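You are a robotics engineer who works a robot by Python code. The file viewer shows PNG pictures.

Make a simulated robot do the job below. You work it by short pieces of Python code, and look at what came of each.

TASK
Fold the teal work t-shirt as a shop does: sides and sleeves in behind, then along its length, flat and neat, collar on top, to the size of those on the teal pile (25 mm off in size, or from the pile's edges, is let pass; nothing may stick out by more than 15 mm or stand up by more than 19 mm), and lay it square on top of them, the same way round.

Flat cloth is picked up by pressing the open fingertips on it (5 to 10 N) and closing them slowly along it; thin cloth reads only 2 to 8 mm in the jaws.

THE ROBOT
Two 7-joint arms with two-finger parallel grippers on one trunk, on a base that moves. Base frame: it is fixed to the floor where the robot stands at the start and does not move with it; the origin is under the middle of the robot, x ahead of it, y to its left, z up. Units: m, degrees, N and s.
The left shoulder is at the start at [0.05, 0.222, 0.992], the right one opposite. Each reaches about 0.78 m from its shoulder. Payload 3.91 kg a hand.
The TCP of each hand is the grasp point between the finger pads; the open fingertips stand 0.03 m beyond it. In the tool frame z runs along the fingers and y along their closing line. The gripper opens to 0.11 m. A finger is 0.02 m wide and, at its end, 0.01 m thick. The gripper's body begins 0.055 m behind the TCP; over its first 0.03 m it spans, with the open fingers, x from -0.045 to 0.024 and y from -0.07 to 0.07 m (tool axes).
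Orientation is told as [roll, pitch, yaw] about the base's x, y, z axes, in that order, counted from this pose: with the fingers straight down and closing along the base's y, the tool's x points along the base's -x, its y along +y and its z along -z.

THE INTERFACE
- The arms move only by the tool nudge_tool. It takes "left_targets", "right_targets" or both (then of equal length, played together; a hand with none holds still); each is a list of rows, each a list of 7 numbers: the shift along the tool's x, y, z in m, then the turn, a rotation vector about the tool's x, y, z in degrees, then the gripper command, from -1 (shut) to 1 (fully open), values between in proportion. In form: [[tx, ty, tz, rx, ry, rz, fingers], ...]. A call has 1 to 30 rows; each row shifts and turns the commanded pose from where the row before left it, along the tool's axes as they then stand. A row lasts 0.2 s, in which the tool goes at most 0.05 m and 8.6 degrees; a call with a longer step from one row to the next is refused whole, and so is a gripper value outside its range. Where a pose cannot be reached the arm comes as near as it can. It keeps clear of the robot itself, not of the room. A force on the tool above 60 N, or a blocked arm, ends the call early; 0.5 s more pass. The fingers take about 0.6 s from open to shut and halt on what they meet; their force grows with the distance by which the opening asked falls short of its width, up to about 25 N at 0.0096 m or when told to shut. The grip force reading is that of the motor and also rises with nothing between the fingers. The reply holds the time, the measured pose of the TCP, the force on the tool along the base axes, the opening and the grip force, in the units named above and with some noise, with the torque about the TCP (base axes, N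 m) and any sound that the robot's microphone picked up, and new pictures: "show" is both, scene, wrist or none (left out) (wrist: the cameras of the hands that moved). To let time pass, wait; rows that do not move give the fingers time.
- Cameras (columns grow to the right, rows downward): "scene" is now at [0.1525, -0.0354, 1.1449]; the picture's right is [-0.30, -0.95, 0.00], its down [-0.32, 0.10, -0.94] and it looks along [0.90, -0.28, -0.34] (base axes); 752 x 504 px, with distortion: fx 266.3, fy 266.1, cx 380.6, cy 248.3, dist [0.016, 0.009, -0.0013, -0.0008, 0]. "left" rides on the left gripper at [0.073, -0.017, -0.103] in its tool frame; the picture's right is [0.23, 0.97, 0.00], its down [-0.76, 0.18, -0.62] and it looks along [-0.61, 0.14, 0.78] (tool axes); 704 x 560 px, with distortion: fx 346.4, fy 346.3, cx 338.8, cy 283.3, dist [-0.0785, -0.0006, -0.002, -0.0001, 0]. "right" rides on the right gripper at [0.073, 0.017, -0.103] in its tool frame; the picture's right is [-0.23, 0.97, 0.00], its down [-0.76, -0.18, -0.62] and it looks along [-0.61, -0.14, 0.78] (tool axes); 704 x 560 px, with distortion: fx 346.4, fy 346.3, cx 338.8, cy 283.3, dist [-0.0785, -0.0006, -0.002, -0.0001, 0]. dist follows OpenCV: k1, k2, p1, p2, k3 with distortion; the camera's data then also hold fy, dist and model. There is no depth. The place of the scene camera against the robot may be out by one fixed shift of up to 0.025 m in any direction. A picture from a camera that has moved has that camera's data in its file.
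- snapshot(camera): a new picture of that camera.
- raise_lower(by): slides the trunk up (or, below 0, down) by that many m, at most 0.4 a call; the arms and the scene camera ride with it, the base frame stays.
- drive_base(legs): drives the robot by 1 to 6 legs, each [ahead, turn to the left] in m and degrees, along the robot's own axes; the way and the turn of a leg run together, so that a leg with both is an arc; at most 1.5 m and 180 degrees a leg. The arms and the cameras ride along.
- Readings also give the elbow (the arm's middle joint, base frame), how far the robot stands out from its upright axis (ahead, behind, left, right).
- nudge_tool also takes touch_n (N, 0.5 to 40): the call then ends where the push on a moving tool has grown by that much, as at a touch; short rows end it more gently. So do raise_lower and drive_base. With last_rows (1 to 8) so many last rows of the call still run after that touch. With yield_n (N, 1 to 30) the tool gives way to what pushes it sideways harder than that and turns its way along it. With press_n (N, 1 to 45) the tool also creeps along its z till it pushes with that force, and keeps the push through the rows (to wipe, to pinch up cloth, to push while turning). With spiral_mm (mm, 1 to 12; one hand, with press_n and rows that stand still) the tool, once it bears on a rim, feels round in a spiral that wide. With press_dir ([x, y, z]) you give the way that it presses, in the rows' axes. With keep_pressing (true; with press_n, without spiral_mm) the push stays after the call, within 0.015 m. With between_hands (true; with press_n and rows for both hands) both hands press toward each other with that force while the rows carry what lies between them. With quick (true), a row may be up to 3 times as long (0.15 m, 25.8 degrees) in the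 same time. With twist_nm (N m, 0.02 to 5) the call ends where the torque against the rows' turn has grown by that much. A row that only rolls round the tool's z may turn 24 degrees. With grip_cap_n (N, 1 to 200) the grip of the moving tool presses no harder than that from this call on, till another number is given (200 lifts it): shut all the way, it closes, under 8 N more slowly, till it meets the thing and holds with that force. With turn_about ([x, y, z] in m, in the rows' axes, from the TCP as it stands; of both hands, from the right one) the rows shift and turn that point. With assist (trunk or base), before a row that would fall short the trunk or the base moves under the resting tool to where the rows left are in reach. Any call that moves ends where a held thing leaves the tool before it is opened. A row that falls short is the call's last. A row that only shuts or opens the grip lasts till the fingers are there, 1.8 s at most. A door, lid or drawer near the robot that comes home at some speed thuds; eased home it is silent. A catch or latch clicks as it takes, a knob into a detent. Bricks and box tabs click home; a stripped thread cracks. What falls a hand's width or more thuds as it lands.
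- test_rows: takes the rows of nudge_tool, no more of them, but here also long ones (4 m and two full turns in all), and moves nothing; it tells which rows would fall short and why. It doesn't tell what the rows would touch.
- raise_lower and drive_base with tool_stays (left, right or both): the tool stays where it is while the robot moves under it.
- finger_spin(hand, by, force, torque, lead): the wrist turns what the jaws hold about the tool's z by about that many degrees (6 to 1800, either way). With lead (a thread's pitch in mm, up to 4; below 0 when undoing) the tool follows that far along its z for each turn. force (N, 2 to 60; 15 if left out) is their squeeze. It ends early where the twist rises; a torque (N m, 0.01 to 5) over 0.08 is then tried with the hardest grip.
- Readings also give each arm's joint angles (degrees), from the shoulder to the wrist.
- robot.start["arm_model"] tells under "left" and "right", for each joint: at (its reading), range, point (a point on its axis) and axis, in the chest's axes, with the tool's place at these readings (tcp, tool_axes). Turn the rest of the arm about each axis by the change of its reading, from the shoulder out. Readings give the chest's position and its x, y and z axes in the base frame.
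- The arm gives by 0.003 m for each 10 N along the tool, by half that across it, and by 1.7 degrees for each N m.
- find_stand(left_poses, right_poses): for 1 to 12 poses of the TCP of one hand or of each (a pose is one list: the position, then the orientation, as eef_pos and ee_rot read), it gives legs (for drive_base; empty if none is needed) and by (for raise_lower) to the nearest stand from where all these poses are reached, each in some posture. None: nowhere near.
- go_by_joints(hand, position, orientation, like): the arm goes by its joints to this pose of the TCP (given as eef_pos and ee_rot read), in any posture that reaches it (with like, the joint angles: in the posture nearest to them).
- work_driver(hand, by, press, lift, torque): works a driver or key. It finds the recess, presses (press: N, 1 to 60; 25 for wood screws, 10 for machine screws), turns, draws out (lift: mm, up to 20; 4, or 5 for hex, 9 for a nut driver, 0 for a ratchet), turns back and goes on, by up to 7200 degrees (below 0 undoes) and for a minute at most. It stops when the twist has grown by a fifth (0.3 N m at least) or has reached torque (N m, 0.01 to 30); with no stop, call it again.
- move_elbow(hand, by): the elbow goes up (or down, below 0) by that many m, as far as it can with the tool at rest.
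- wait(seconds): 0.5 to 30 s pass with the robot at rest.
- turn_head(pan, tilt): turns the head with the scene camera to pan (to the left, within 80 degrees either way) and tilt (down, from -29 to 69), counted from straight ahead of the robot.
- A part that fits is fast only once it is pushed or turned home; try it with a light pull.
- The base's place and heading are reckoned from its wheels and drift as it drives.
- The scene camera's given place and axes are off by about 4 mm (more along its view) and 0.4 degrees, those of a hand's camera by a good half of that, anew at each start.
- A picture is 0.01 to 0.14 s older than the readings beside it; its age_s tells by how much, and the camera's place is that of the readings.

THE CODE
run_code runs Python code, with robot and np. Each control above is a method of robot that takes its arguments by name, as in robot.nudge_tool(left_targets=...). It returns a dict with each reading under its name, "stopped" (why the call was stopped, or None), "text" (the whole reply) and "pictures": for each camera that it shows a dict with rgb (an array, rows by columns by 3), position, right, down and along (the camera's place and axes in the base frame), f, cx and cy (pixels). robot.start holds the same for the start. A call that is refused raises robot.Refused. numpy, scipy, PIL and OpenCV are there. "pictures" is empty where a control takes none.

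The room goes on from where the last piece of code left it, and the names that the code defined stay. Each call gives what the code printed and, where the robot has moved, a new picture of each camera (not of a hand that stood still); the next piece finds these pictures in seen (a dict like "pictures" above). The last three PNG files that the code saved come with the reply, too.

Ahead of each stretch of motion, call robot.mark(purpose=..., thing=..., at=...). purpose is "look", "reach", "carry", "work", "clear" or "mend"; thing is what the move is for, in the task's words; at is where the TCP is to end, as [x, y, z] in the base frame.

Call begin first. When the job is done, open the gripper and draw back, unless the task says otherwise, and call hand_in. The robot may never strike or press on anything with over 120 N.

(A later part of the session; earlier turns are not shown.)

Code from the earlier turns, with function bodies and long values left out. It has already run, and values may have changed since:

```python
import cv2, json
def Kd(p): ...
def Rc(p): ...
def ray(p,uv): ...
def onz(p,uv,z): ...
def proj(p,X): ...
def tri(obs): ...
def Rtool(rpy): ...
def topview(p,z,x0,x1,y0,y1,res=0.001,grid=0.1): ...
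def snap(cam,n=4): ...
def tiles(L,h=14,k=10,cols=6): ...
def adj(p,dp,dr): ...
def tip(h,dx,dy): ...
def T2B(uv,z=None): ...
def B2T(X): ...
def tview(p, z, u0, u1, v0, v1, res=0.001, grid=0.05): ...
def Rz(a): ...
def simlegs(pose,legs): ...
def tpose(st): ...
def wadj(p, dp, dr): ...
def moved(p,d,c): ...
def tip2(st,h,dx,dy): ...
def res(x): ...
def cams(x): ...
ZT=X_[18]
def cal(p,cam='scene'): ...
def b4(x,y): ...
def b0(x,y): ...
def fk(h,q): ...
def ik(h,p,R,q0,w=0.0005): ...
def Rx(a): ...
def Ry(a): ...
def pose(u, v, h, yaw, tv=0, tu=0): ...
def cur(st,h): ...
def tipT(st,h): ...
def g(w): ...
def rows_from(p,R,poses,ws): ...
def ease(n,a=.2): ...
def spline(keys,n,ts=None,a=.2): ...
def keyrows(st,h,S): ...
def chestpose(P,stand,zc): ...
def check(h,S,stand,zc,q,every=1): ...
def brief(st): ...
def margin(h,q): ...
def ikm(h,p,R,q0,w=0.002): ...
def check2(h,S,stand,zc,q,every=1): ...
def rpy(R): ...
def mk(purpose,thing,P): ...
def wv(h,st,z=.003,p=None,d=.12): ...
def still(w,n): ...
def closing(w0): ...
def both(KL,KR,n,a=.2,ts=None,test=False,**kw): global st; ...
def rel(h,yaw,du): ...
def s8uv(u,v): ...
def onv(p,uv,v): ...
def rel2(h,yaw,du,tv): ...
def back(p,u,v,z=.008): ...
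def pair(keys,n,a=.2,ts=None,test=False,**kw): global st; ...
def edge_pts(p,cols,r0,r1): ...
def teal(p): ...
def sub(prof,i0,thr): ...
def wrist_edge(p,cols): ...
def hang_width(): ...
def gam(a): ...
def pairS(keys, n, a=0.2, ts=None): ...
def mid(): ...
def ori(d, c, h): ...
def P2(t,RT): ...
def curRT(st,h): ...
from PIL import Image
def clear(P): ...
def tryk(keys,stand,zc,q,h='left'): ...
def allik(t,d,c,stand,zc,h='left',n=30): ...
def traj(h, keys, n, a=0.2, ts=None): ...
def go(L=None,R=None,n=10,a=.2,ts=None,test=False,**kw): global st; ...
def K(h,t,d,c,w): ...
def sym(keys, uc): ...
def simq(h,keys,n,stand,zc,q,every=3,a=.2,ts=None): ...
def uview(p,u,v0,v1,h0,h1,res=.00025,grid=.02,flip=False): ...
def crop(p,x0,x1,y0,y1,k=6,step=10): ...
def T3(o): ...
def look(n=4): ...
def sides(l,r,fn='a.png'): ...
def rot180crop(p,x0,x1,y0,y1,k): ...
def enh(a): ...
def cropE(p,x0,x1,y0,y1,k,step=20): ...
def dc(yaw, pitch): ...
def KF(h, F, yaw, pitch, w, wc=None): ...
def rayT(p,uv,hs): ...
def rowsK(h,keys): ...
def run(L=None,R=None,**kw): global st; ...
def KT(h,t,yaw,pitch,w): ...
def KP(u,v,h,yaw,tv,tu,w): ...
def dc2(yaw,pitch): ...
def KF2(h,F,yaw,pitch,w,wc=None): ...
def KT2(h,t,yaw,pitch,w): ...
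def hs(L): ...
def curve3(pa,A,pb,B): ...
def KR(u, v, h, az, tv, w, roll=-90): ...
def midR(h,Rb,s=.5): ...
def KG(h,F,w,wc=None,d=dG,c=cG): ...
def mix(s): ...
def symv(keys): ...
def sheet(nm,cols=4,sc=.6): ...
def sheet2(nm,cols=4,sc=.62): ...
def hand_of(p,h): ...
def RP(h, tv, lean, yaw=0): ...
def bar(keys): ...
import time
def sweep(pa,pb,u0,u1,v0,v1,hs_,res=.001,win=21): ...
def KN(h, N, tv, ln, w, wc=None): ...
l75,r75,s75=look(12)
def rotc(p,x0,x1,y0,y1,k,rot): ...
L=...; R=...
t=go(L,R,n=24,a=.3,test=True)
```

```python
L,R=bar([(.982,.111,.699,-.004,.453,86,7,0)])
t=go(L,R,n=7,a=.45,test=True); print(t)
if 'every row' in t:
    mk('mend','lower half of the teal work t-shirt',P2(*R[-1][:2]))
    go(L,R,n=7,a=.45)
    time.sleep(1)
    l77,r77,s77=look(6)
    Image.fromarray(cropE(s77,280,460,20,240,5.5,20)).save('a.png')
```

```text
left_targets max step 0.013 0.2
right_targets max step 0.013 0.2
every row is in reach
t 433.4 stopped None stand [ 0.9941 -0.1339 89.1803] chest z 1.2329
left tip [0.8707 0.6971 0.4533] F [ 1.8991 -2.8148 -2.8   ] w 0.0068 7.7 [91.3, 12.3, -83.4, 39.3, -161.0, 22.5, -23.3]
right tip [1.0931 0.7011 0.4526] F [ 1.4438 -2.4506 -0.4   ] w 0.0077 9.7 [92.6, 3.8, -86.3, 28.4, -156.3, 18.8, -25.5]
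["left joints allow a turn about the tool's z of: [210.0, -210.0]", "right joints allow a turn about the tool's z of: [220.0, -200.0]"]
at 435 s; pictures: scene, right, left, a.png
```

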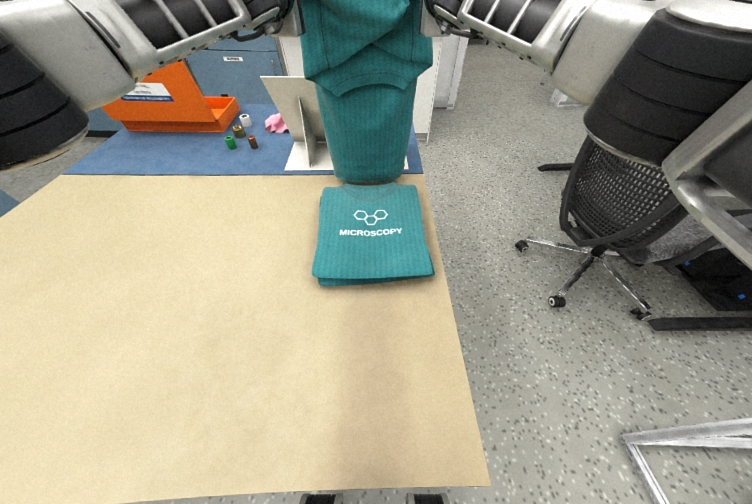

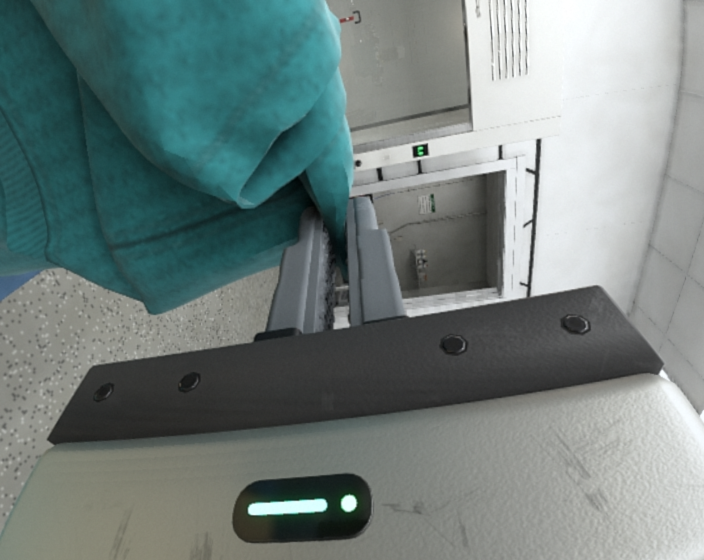

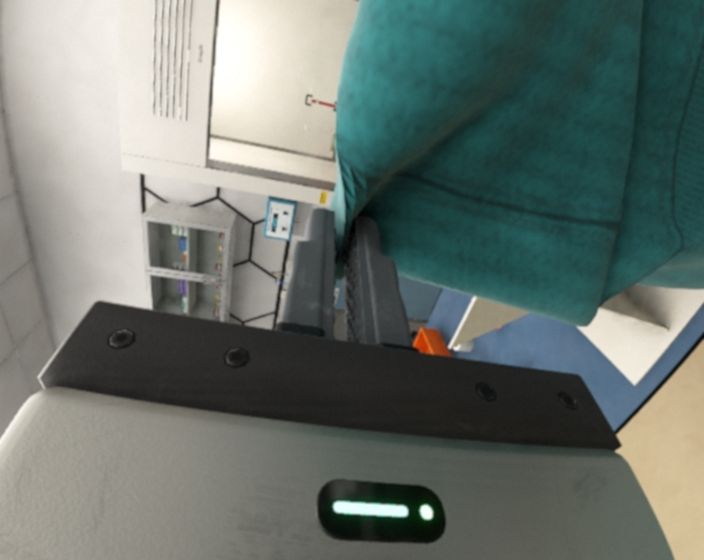

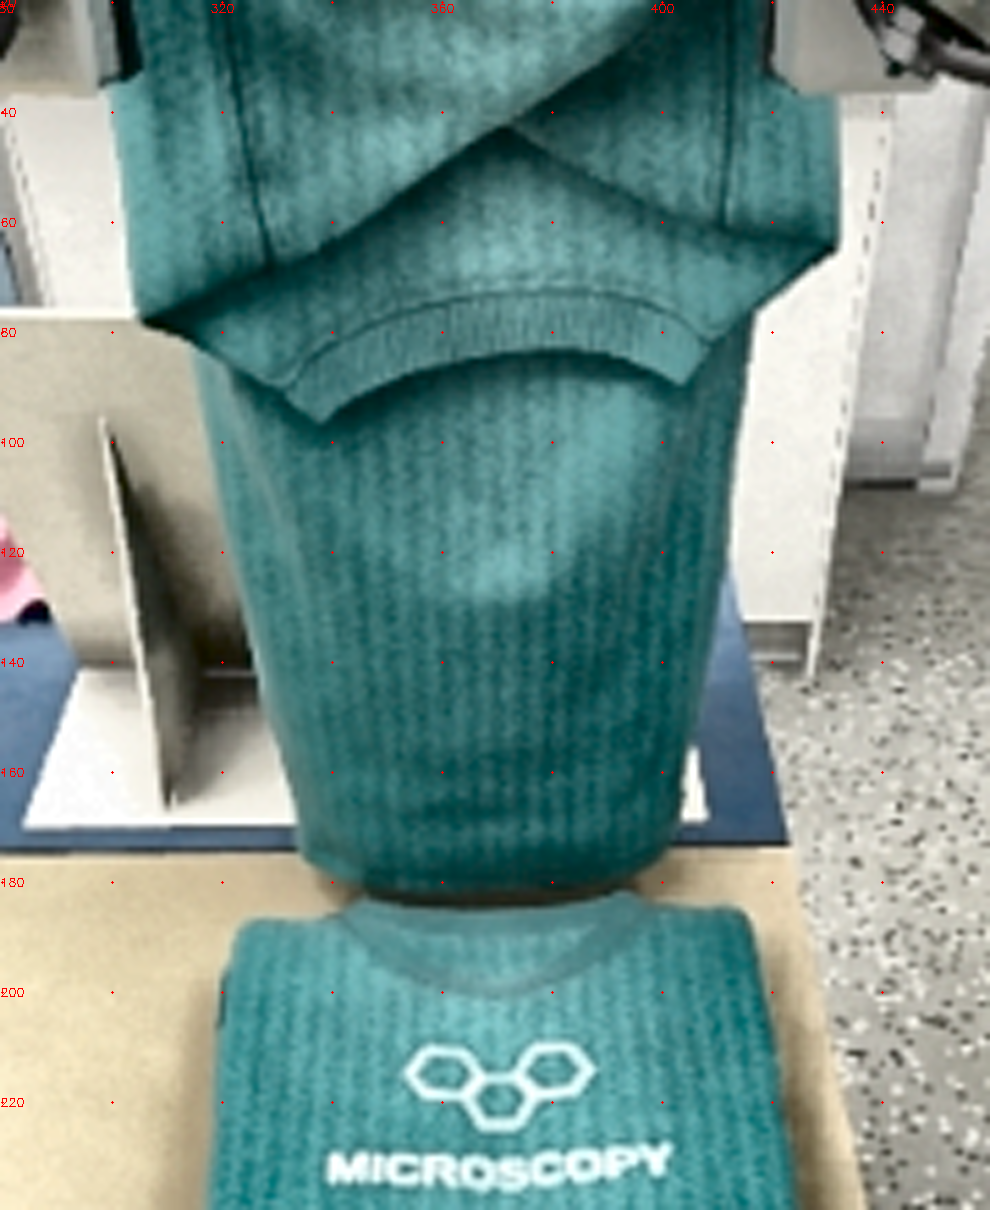

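```python
L,R=bar([(.982,.111,.694,-.004,.44,85,7,0),(.982,.111,.665,-.004,.434,82,7,0),(.982,.111,.615,-.004,.424,76,7,0)])
t=go(L,R,n=11,a=.3,test=True); print(t)
if 'every row' in t:
    mk('carry','teal work t-shirt, onto the teal pile',P2(np.array([1.10,.45,.08]),RP('right',20,5)))
    go(L,R,n=11,a=.3)
    l78,r78,s78=look(6)
    Image.fromarray(cropE(s78,280,460,20,240,5.5,20)).save('a.png')
```

```text
left_targets max step 0.013 1.3
right_targets max step 0.012 1.3
every row is in reach
t 437.9 stopped None stand [ 0.9941 -0.1339 89.1803] chest z 1.2315
left tip [0.871  0.6135 0.4243] F [ 0.0992 -1.99   -2.2   ] w 0.0068 7.5 [93.0, 28.6, -86.3, 74.9, -152.2, 44.3, -22.0]
right tip [1.0929 0.6169 0.4242] F [0.316  0.0107 0.2   ] w 0.0077 10.2 [93.7, 23.1, -87.7, 70.6, -152.6, 43.5, -20.3]
["left joints allow a turn about the tool's z of: [200.0, -220.0]", "right joints allow a turn about the tool's z of: [220.0, -200.0]"]
at 438 s; pictures: scene, right, left, a.png
```

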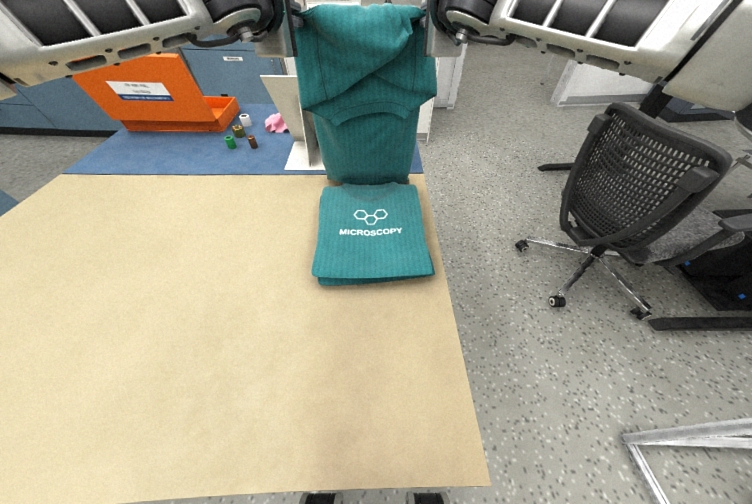

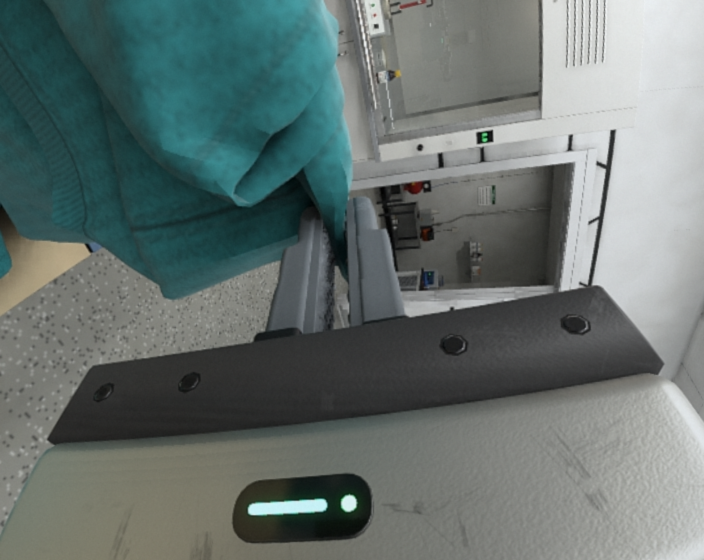

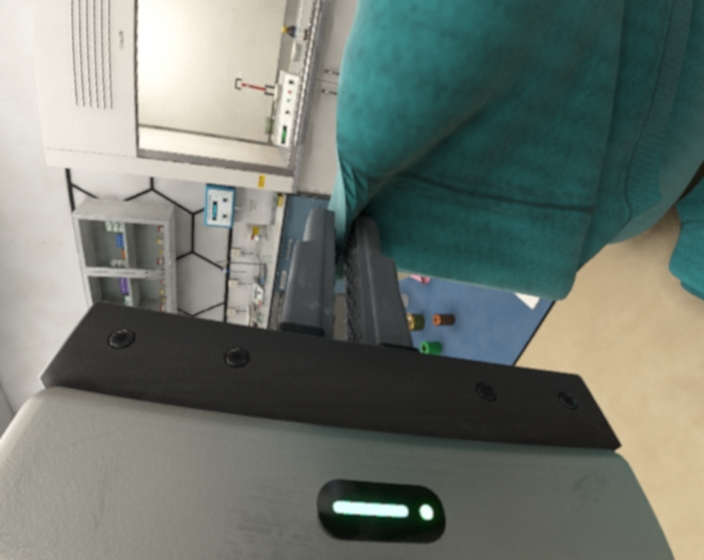

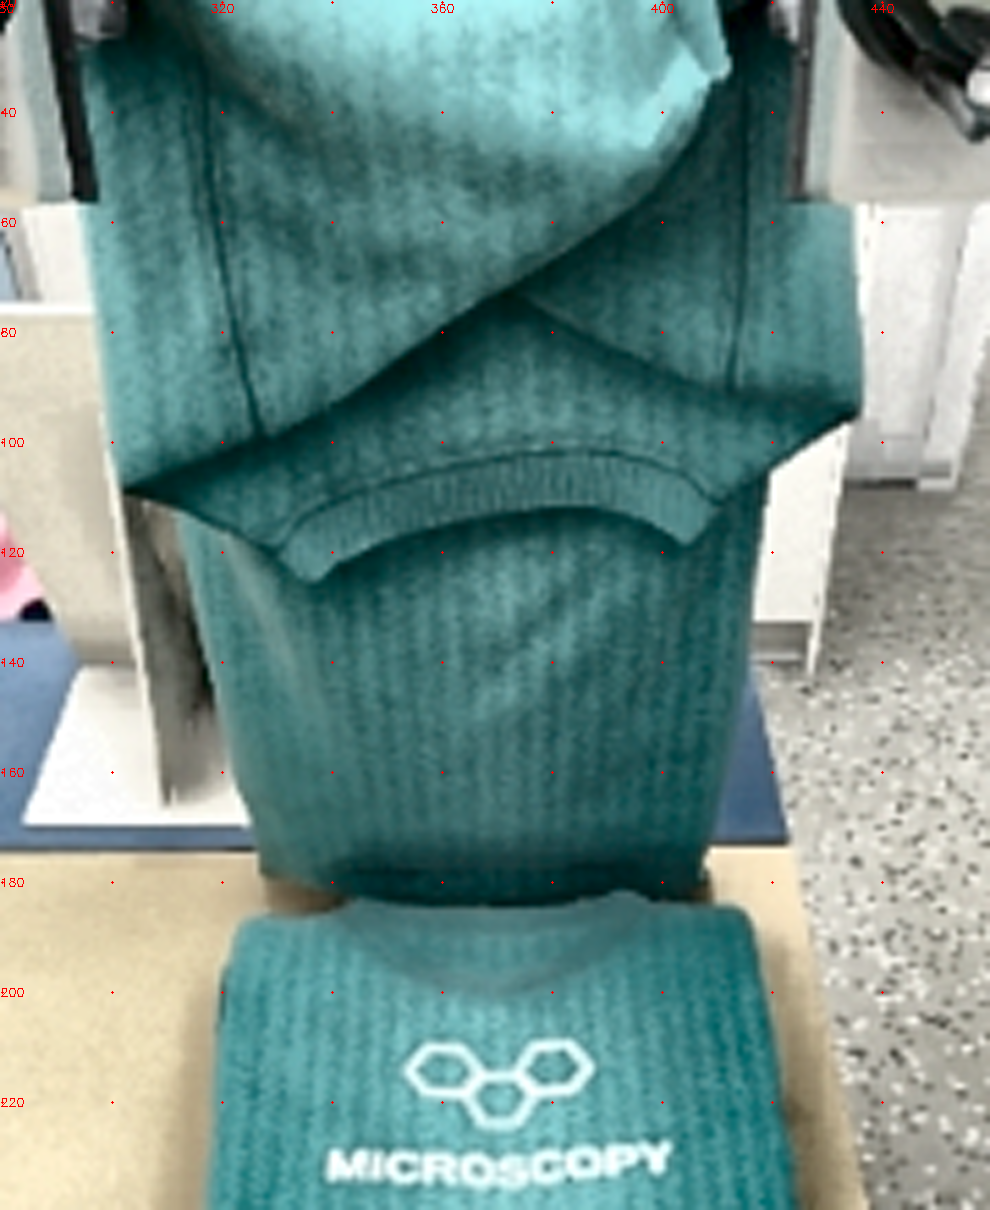

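```python
L,R=bar([(.983,.111,.54,-.004,.387,64,7,0),(.985,.111,.46,-.004,.33,48,7,0),(.987,.111,.395,-.004,.292,34,6,0),(.988,.111,.358,-.004,.28,24,6,0)])
t=go(L,R,n=20,a=.2,test=True); print(t)
if 'every row' in t:
    mk('carry','teal work t-shirt, onto the teal pile',P2(np.array([1.10,.45,.08]),RP('right',20,5)))
    go(L,R,n=20,a=.2)
    l79,r79,s79=look(8)
    Image.fromarray(np.vstack([np.hstack([rotc(l79,180,340,0,190,4.6,-1),rotc(r79,345,505,0,190,4.6,1)])])).save('a.png')
    Image.fromarray(np.hstack([enh(gam(tview(p,ZT+0.045,u0,u0+.26,0.45,0.76,res=0.0003,grid=.02))) for p,u0 in ((l79,.79),(r79,.93))])).save('b.png')
```

```text
left_targets max step 0.018 3.7
right_targets max step 0.018 3.7
every row is in reach
t 442.7 stopped None stand [ 0.9941 -0.1339 89.1803] chest z 1.2311
left tip [0.876  0.3562 0.2795] F [ 0.841 -0.541  0.   ] w 0.0066 6.1 [95.0, 42.3, -86.8, 112.2, -104.6, 80.8, -19.6]
right tip [1.0986 0.3593 0.2819] F [0.2357 0.5143 0.4   ] w 0.0075 9.2 [95.1, 38.2, -86.6, 109.3, -104.4, 81.3, -19.8]
["left joints allow a turn about the tool's z of: [150.0, -210.0]", "right joints allow a turn about the tool's z of: [210.0, -150.0]"]
at 444 s; pictures: scene, right, left, a.png, b.png
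```

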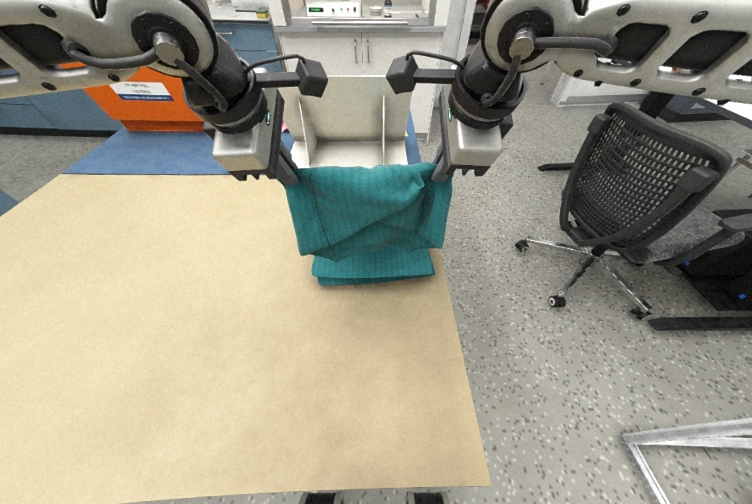

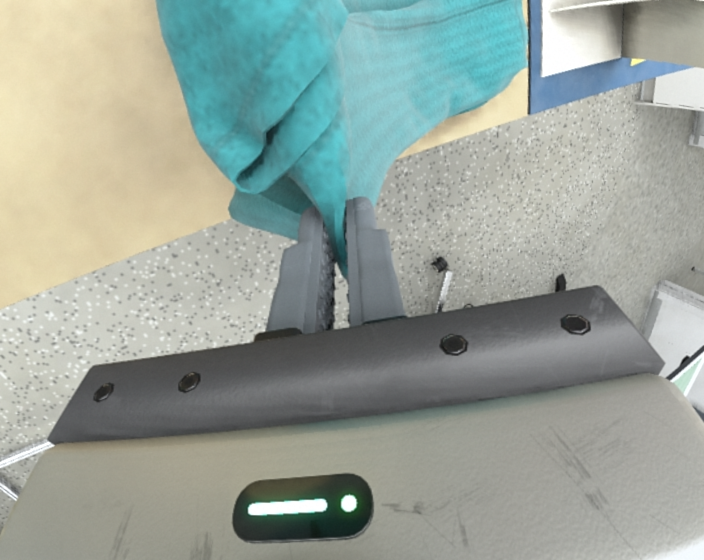

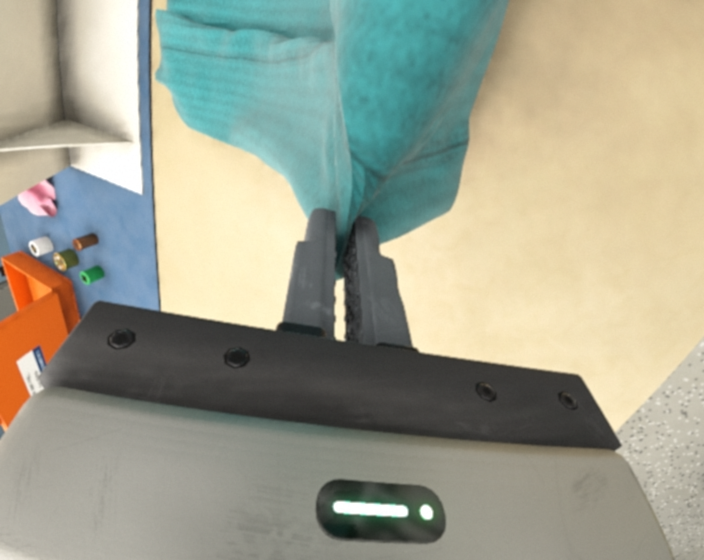

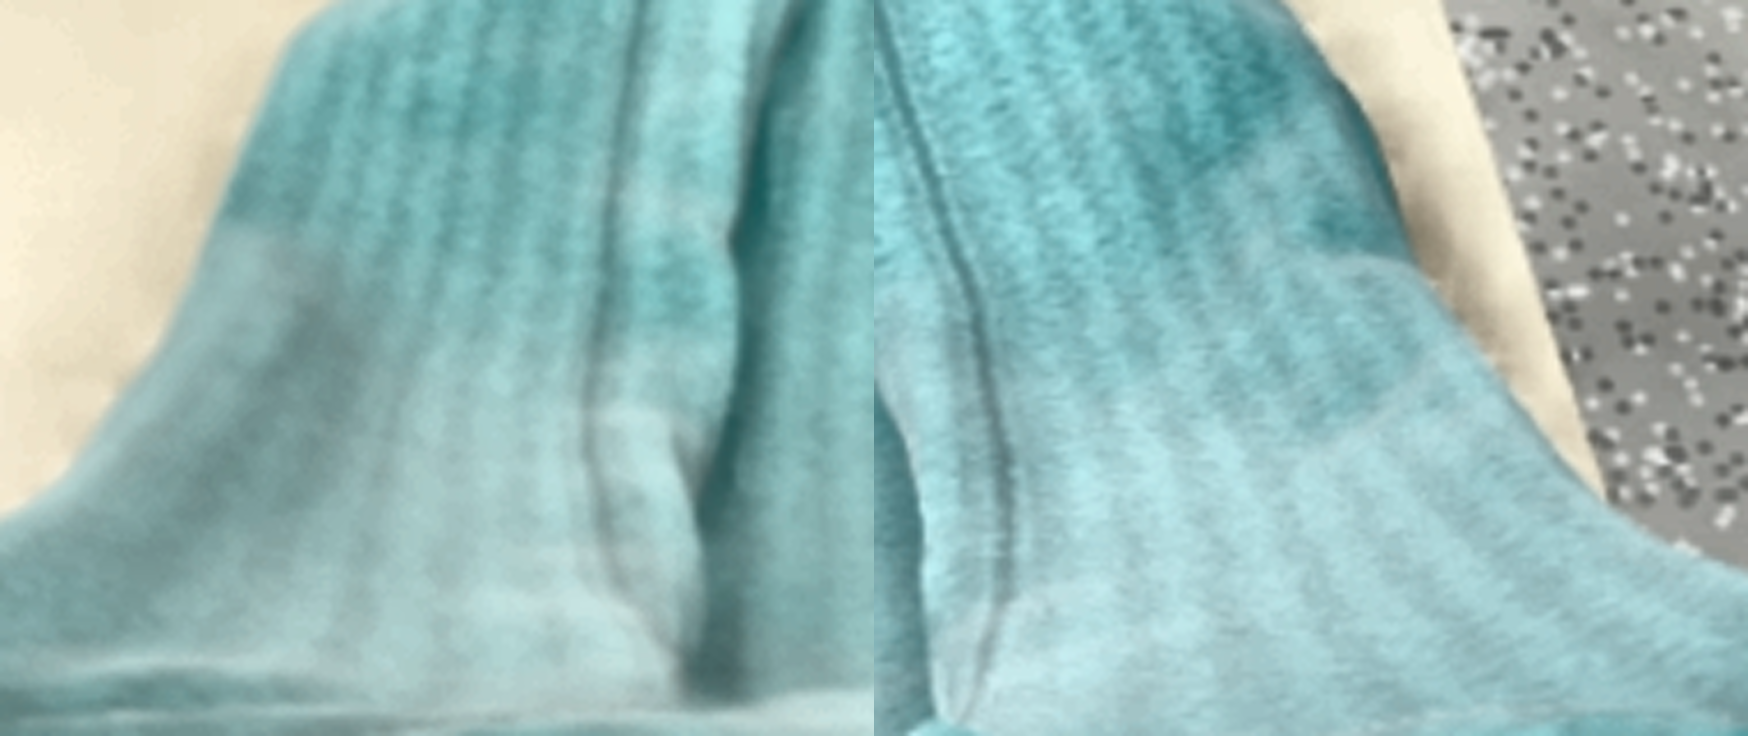

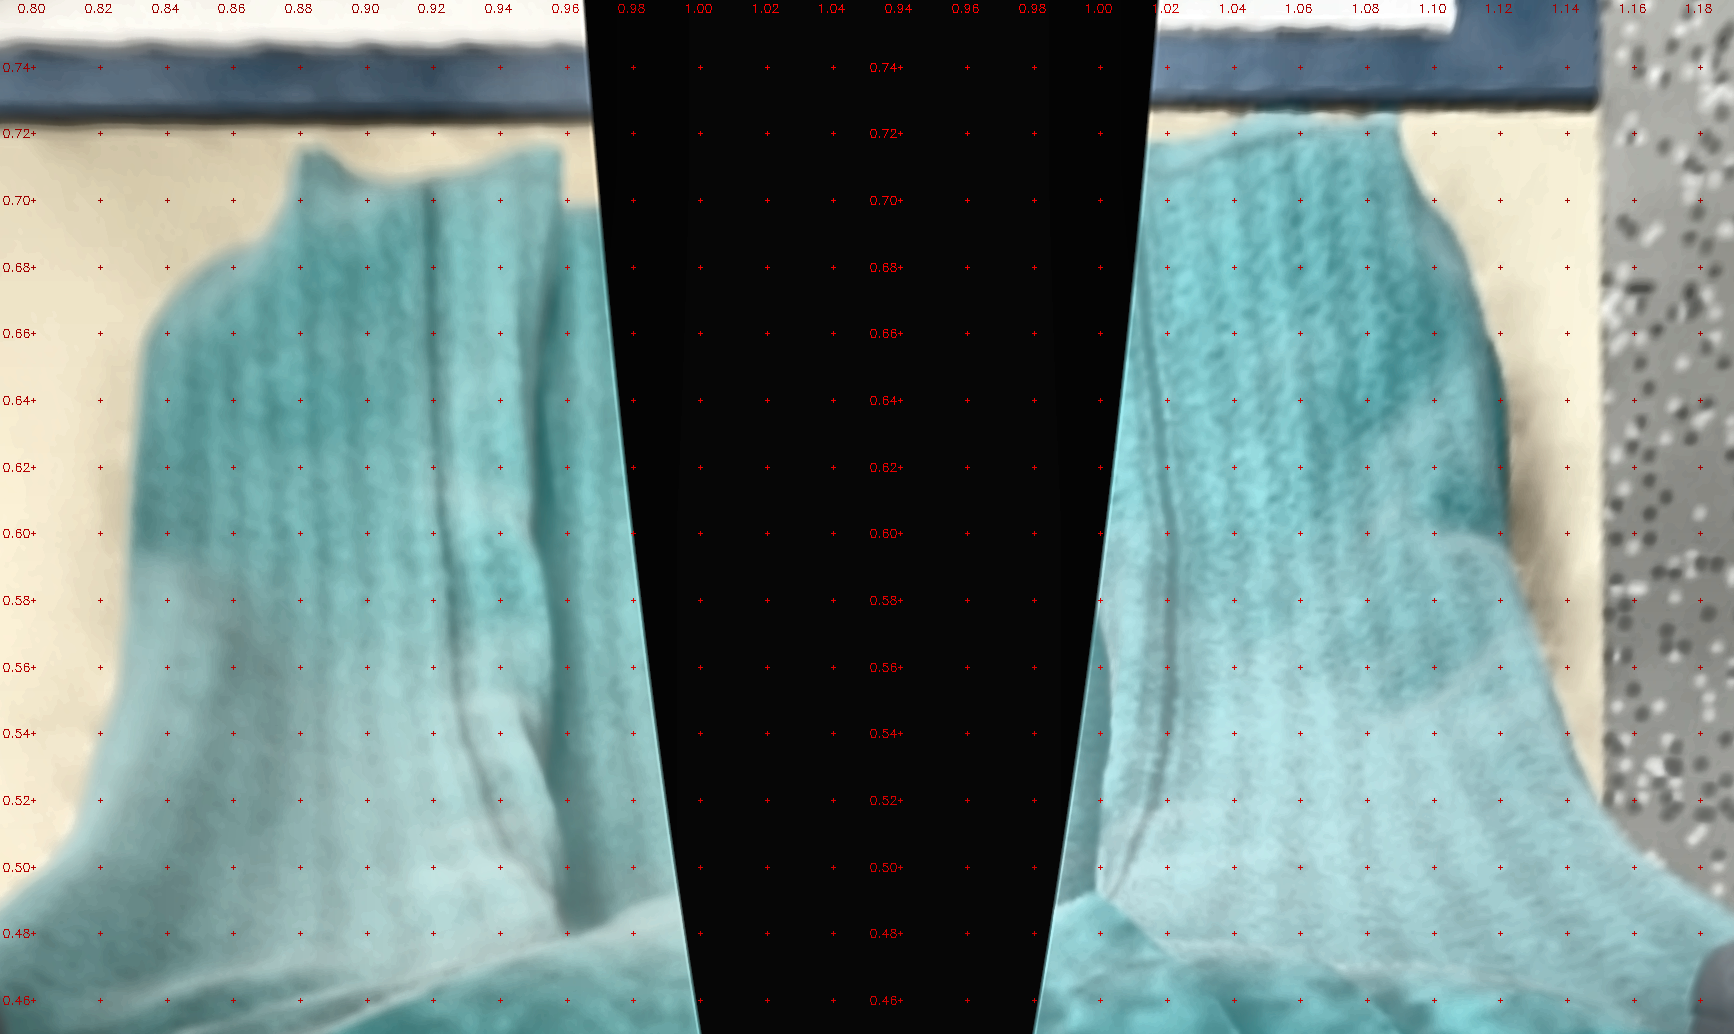

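```python
L,R=bar([(.990,.111,.322,-.004,.277,18,6,0)])
mk('carry','teal work t-shirt, onto the teal pile',P2(np.array([1.10,.45,.08]),RP('right',20,5)))
go(L,R,n=6,a=.4)
l80,r80,s80=look(8)
Image.fromarray(np.vstack([np.hstack([rotc(l80,130,340,0,190,4.6,-1),rotc(r80,345,555,0,190,4.6,1)])])).save('a.png')
Image.fromarray(np.hstack([enh(gam(tview(p,ZT+0.045,u0,u0+.26,0.45,0.76,res=0.0003,grid=.02))) for p,u0 in ((l80,.79),(r80,.93))])).save('b.png')
```

```text
t 445.3 stopped None stand [ 0.9941 -0.1339 89.1803] chest z 1.2311
left tip [0.8791 0.3197 0.2769] F [ 1.7784 -0.1927  0.5   ] w 0.0064 6.0 [95.2, 42.6, -85.7, 115.6, -98.9, 84.4, -16.6]
right tip [1.1007 0.3238 0.2772] F [-1.8481  0.3802 -0.2   ] w 0.0075 9.4 [95.0, 39.8, -85.5, 113.1, -99.0, 84.3, -18.0]
["left joints allow a turn about the tool's z of: [150.0, -190.0]", "right joints allow a turn about the tool's z of: [190.0, -150.0]"]
at 448 s; pictures: scene, right, left, a.png, b.png
```

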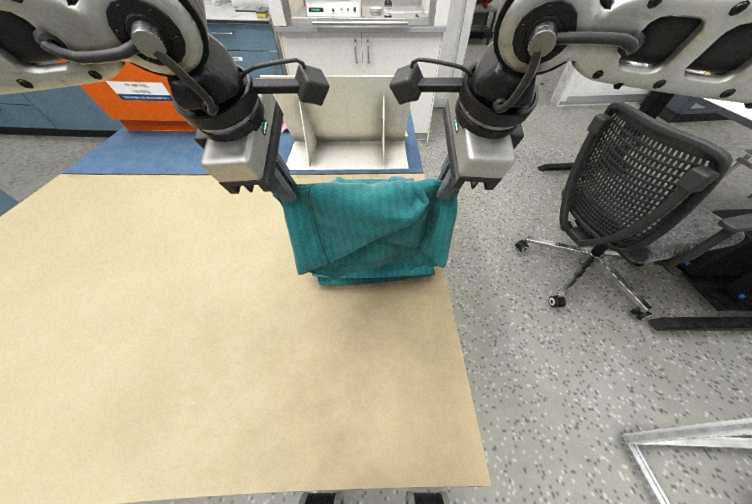

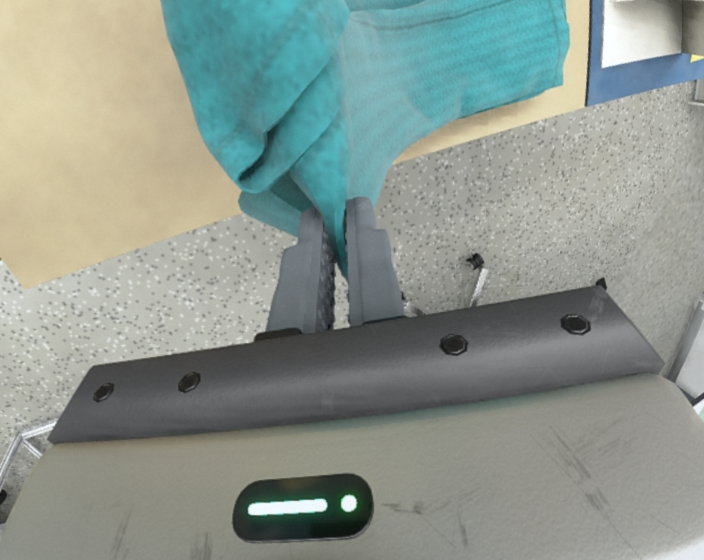

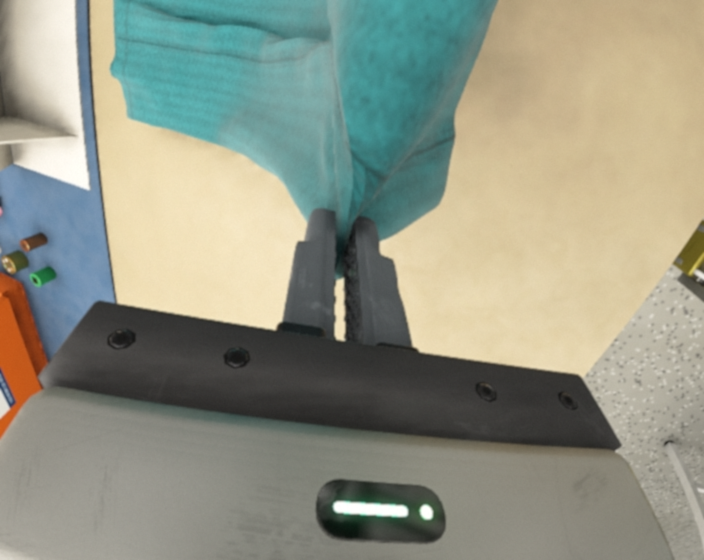

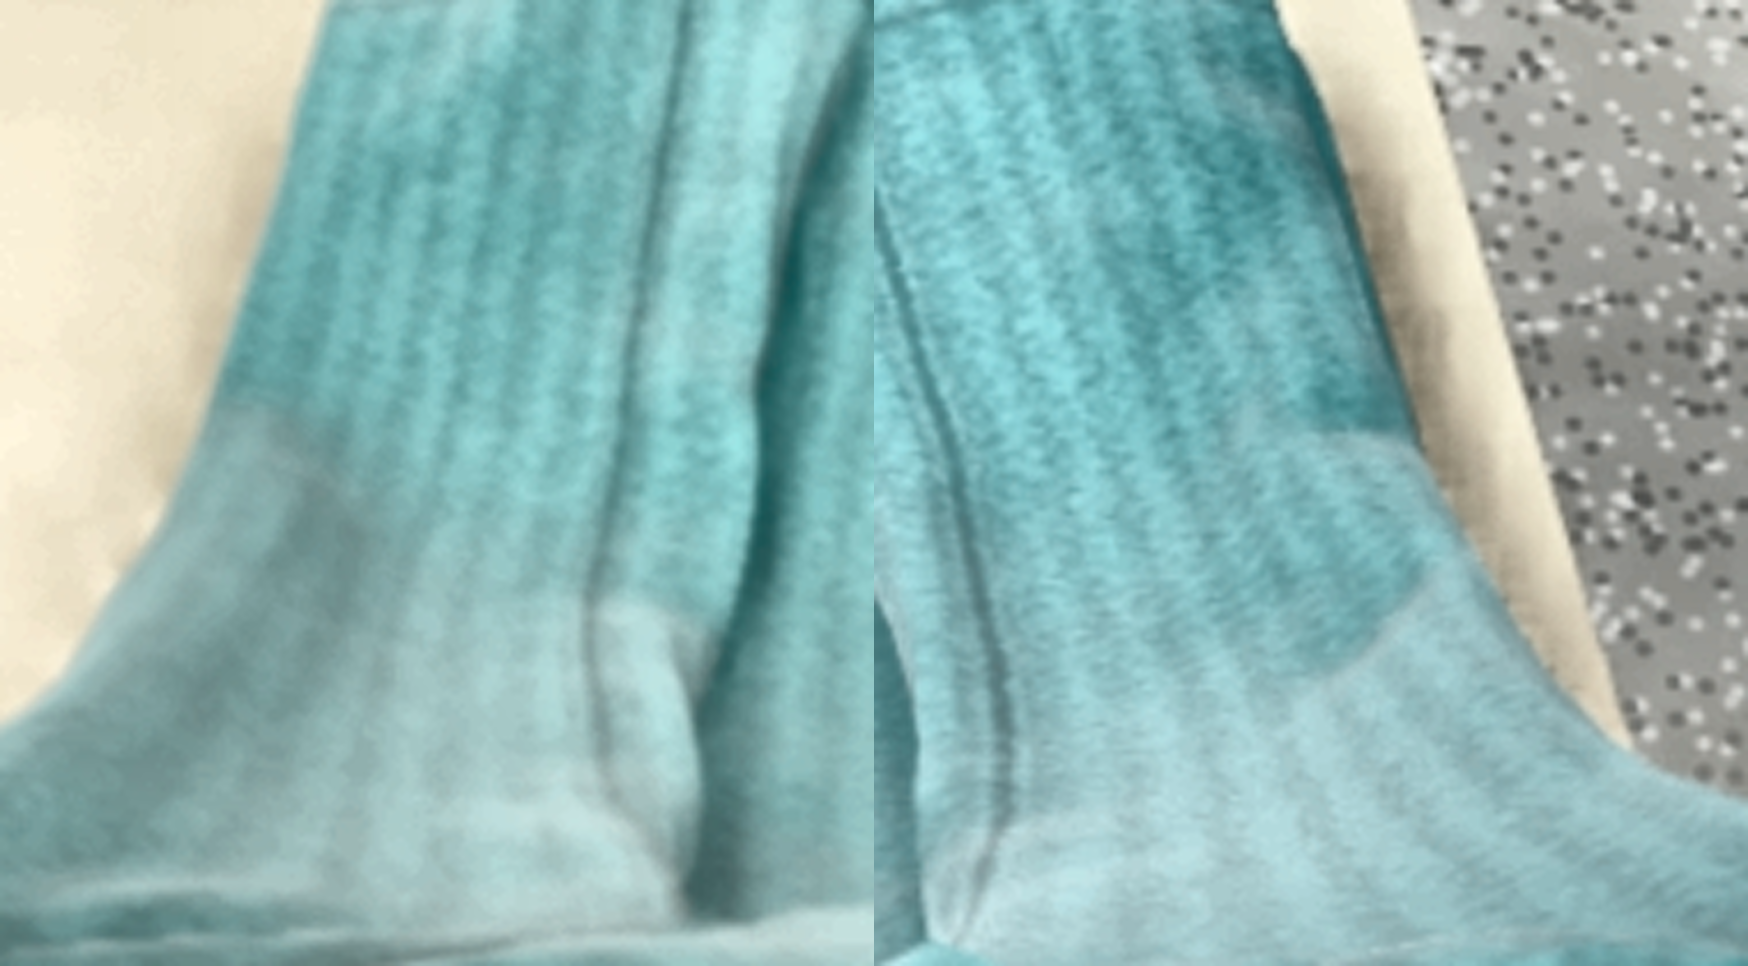

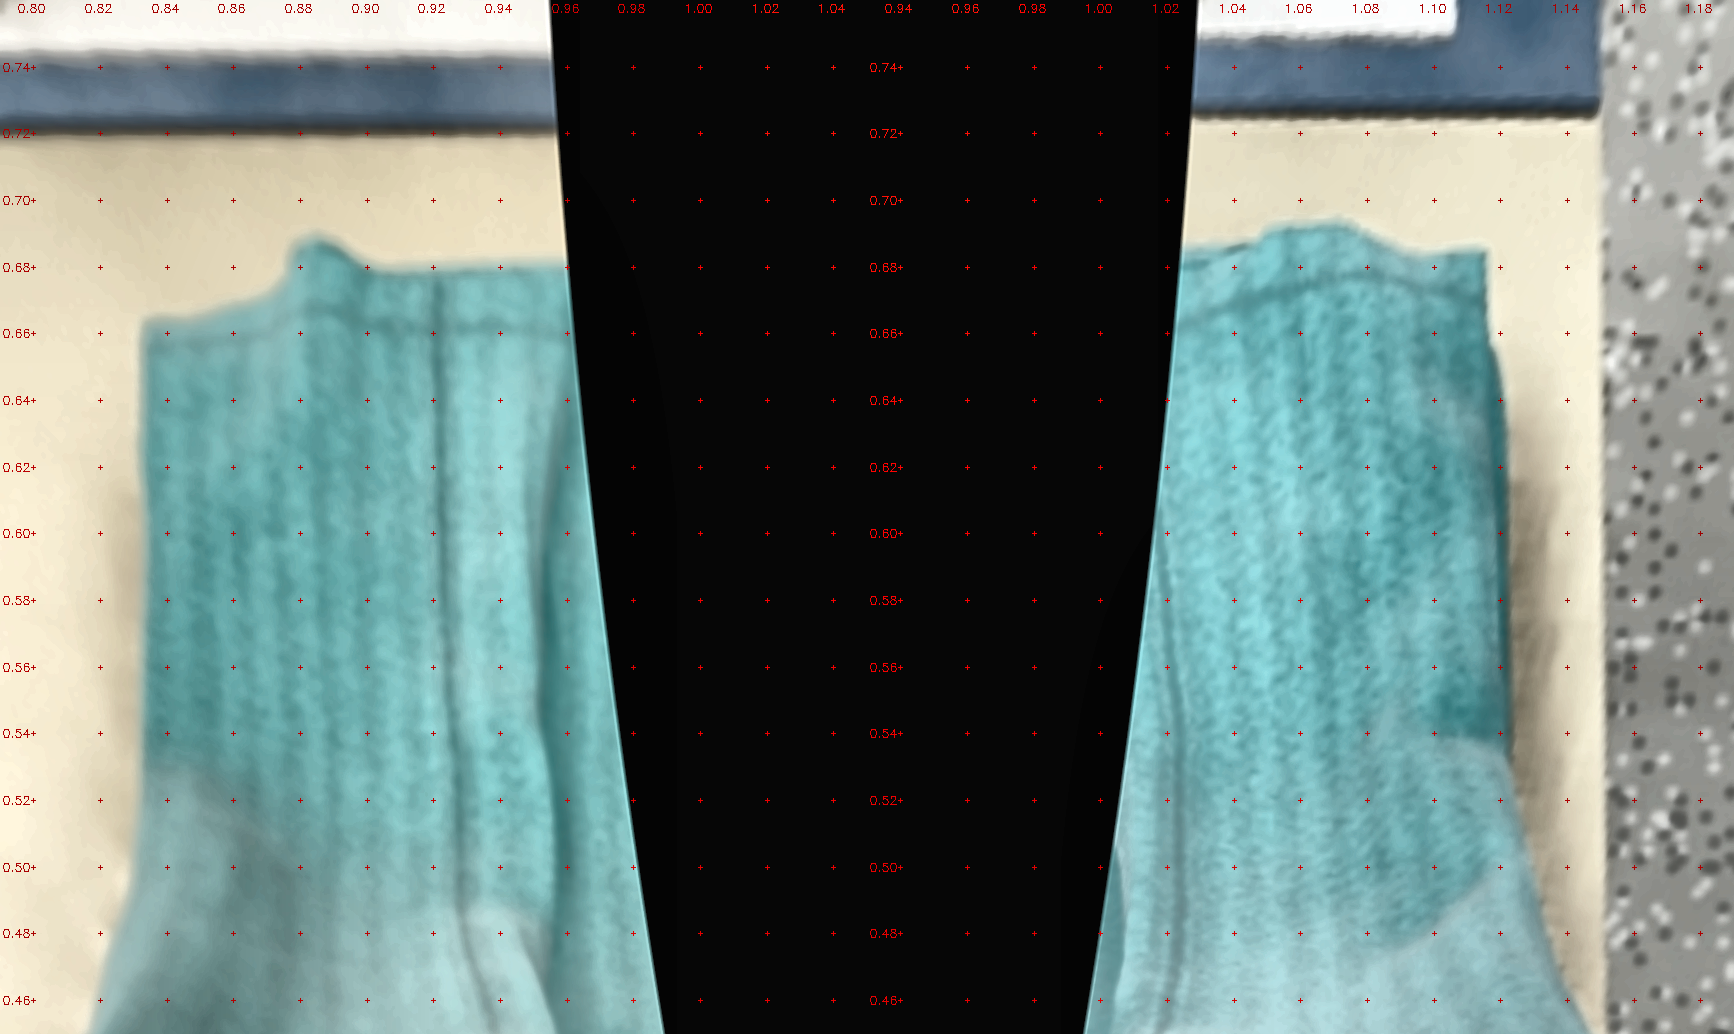

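```python
L,R=bar([(.991,.111,.311,-.003,.274,16,6,0),(.991,.111,.303,-.003,.24,14,6,0),(.991,.111,.311,-.003,.206,14,6,0)])
mk('work','length fold of the teal work t-shirt',P2(np.array([1.10,.455,.085]),RP('right',20,5)))
go(L,R,n=9,a=.3)
l81,r81,s81=look(8)
Image.fromarray(cropE(s81,300,440,160,230,12,5)).save('a.png')
Image.fromarray(np.hstack([enh(gam(tview(p,ZT+0.045,u0,u0+w,0.40,0.74,res=0.0005,grid=.02))) for p,u0,w in ((l81,.79,.2),(s81,.79,.4),(r81,.99,.2))])).save('b.png')
```

```text
t 449.9 stopped None stand [ 0.9941 -0.1339 89.1803] chest z 1.2311
left tip [0.8801 0.3095 0.2061] F [ 0.9937 -0.3776  0.6   ] w 0.0064 5.8 [87.6, 42.3, -89.9, 115.1, -104.0, 79.7, -16.0]
right tip [1.1021 0.3127 0.2059] F [-1.5213  0.0749 -0.2   ] w 0.0075 9.4 [88.4, 40.2, -90.9, 113.1, -103.5, 78.6, -17.3]
["left joints allow a turn about the tool's z of: [150.0, -190.0]", "right joints allow a turn about the tool's z of: [190.0, -150.0]"]
at 451 s; pictures: scene, right, left, a.png, b.png
```

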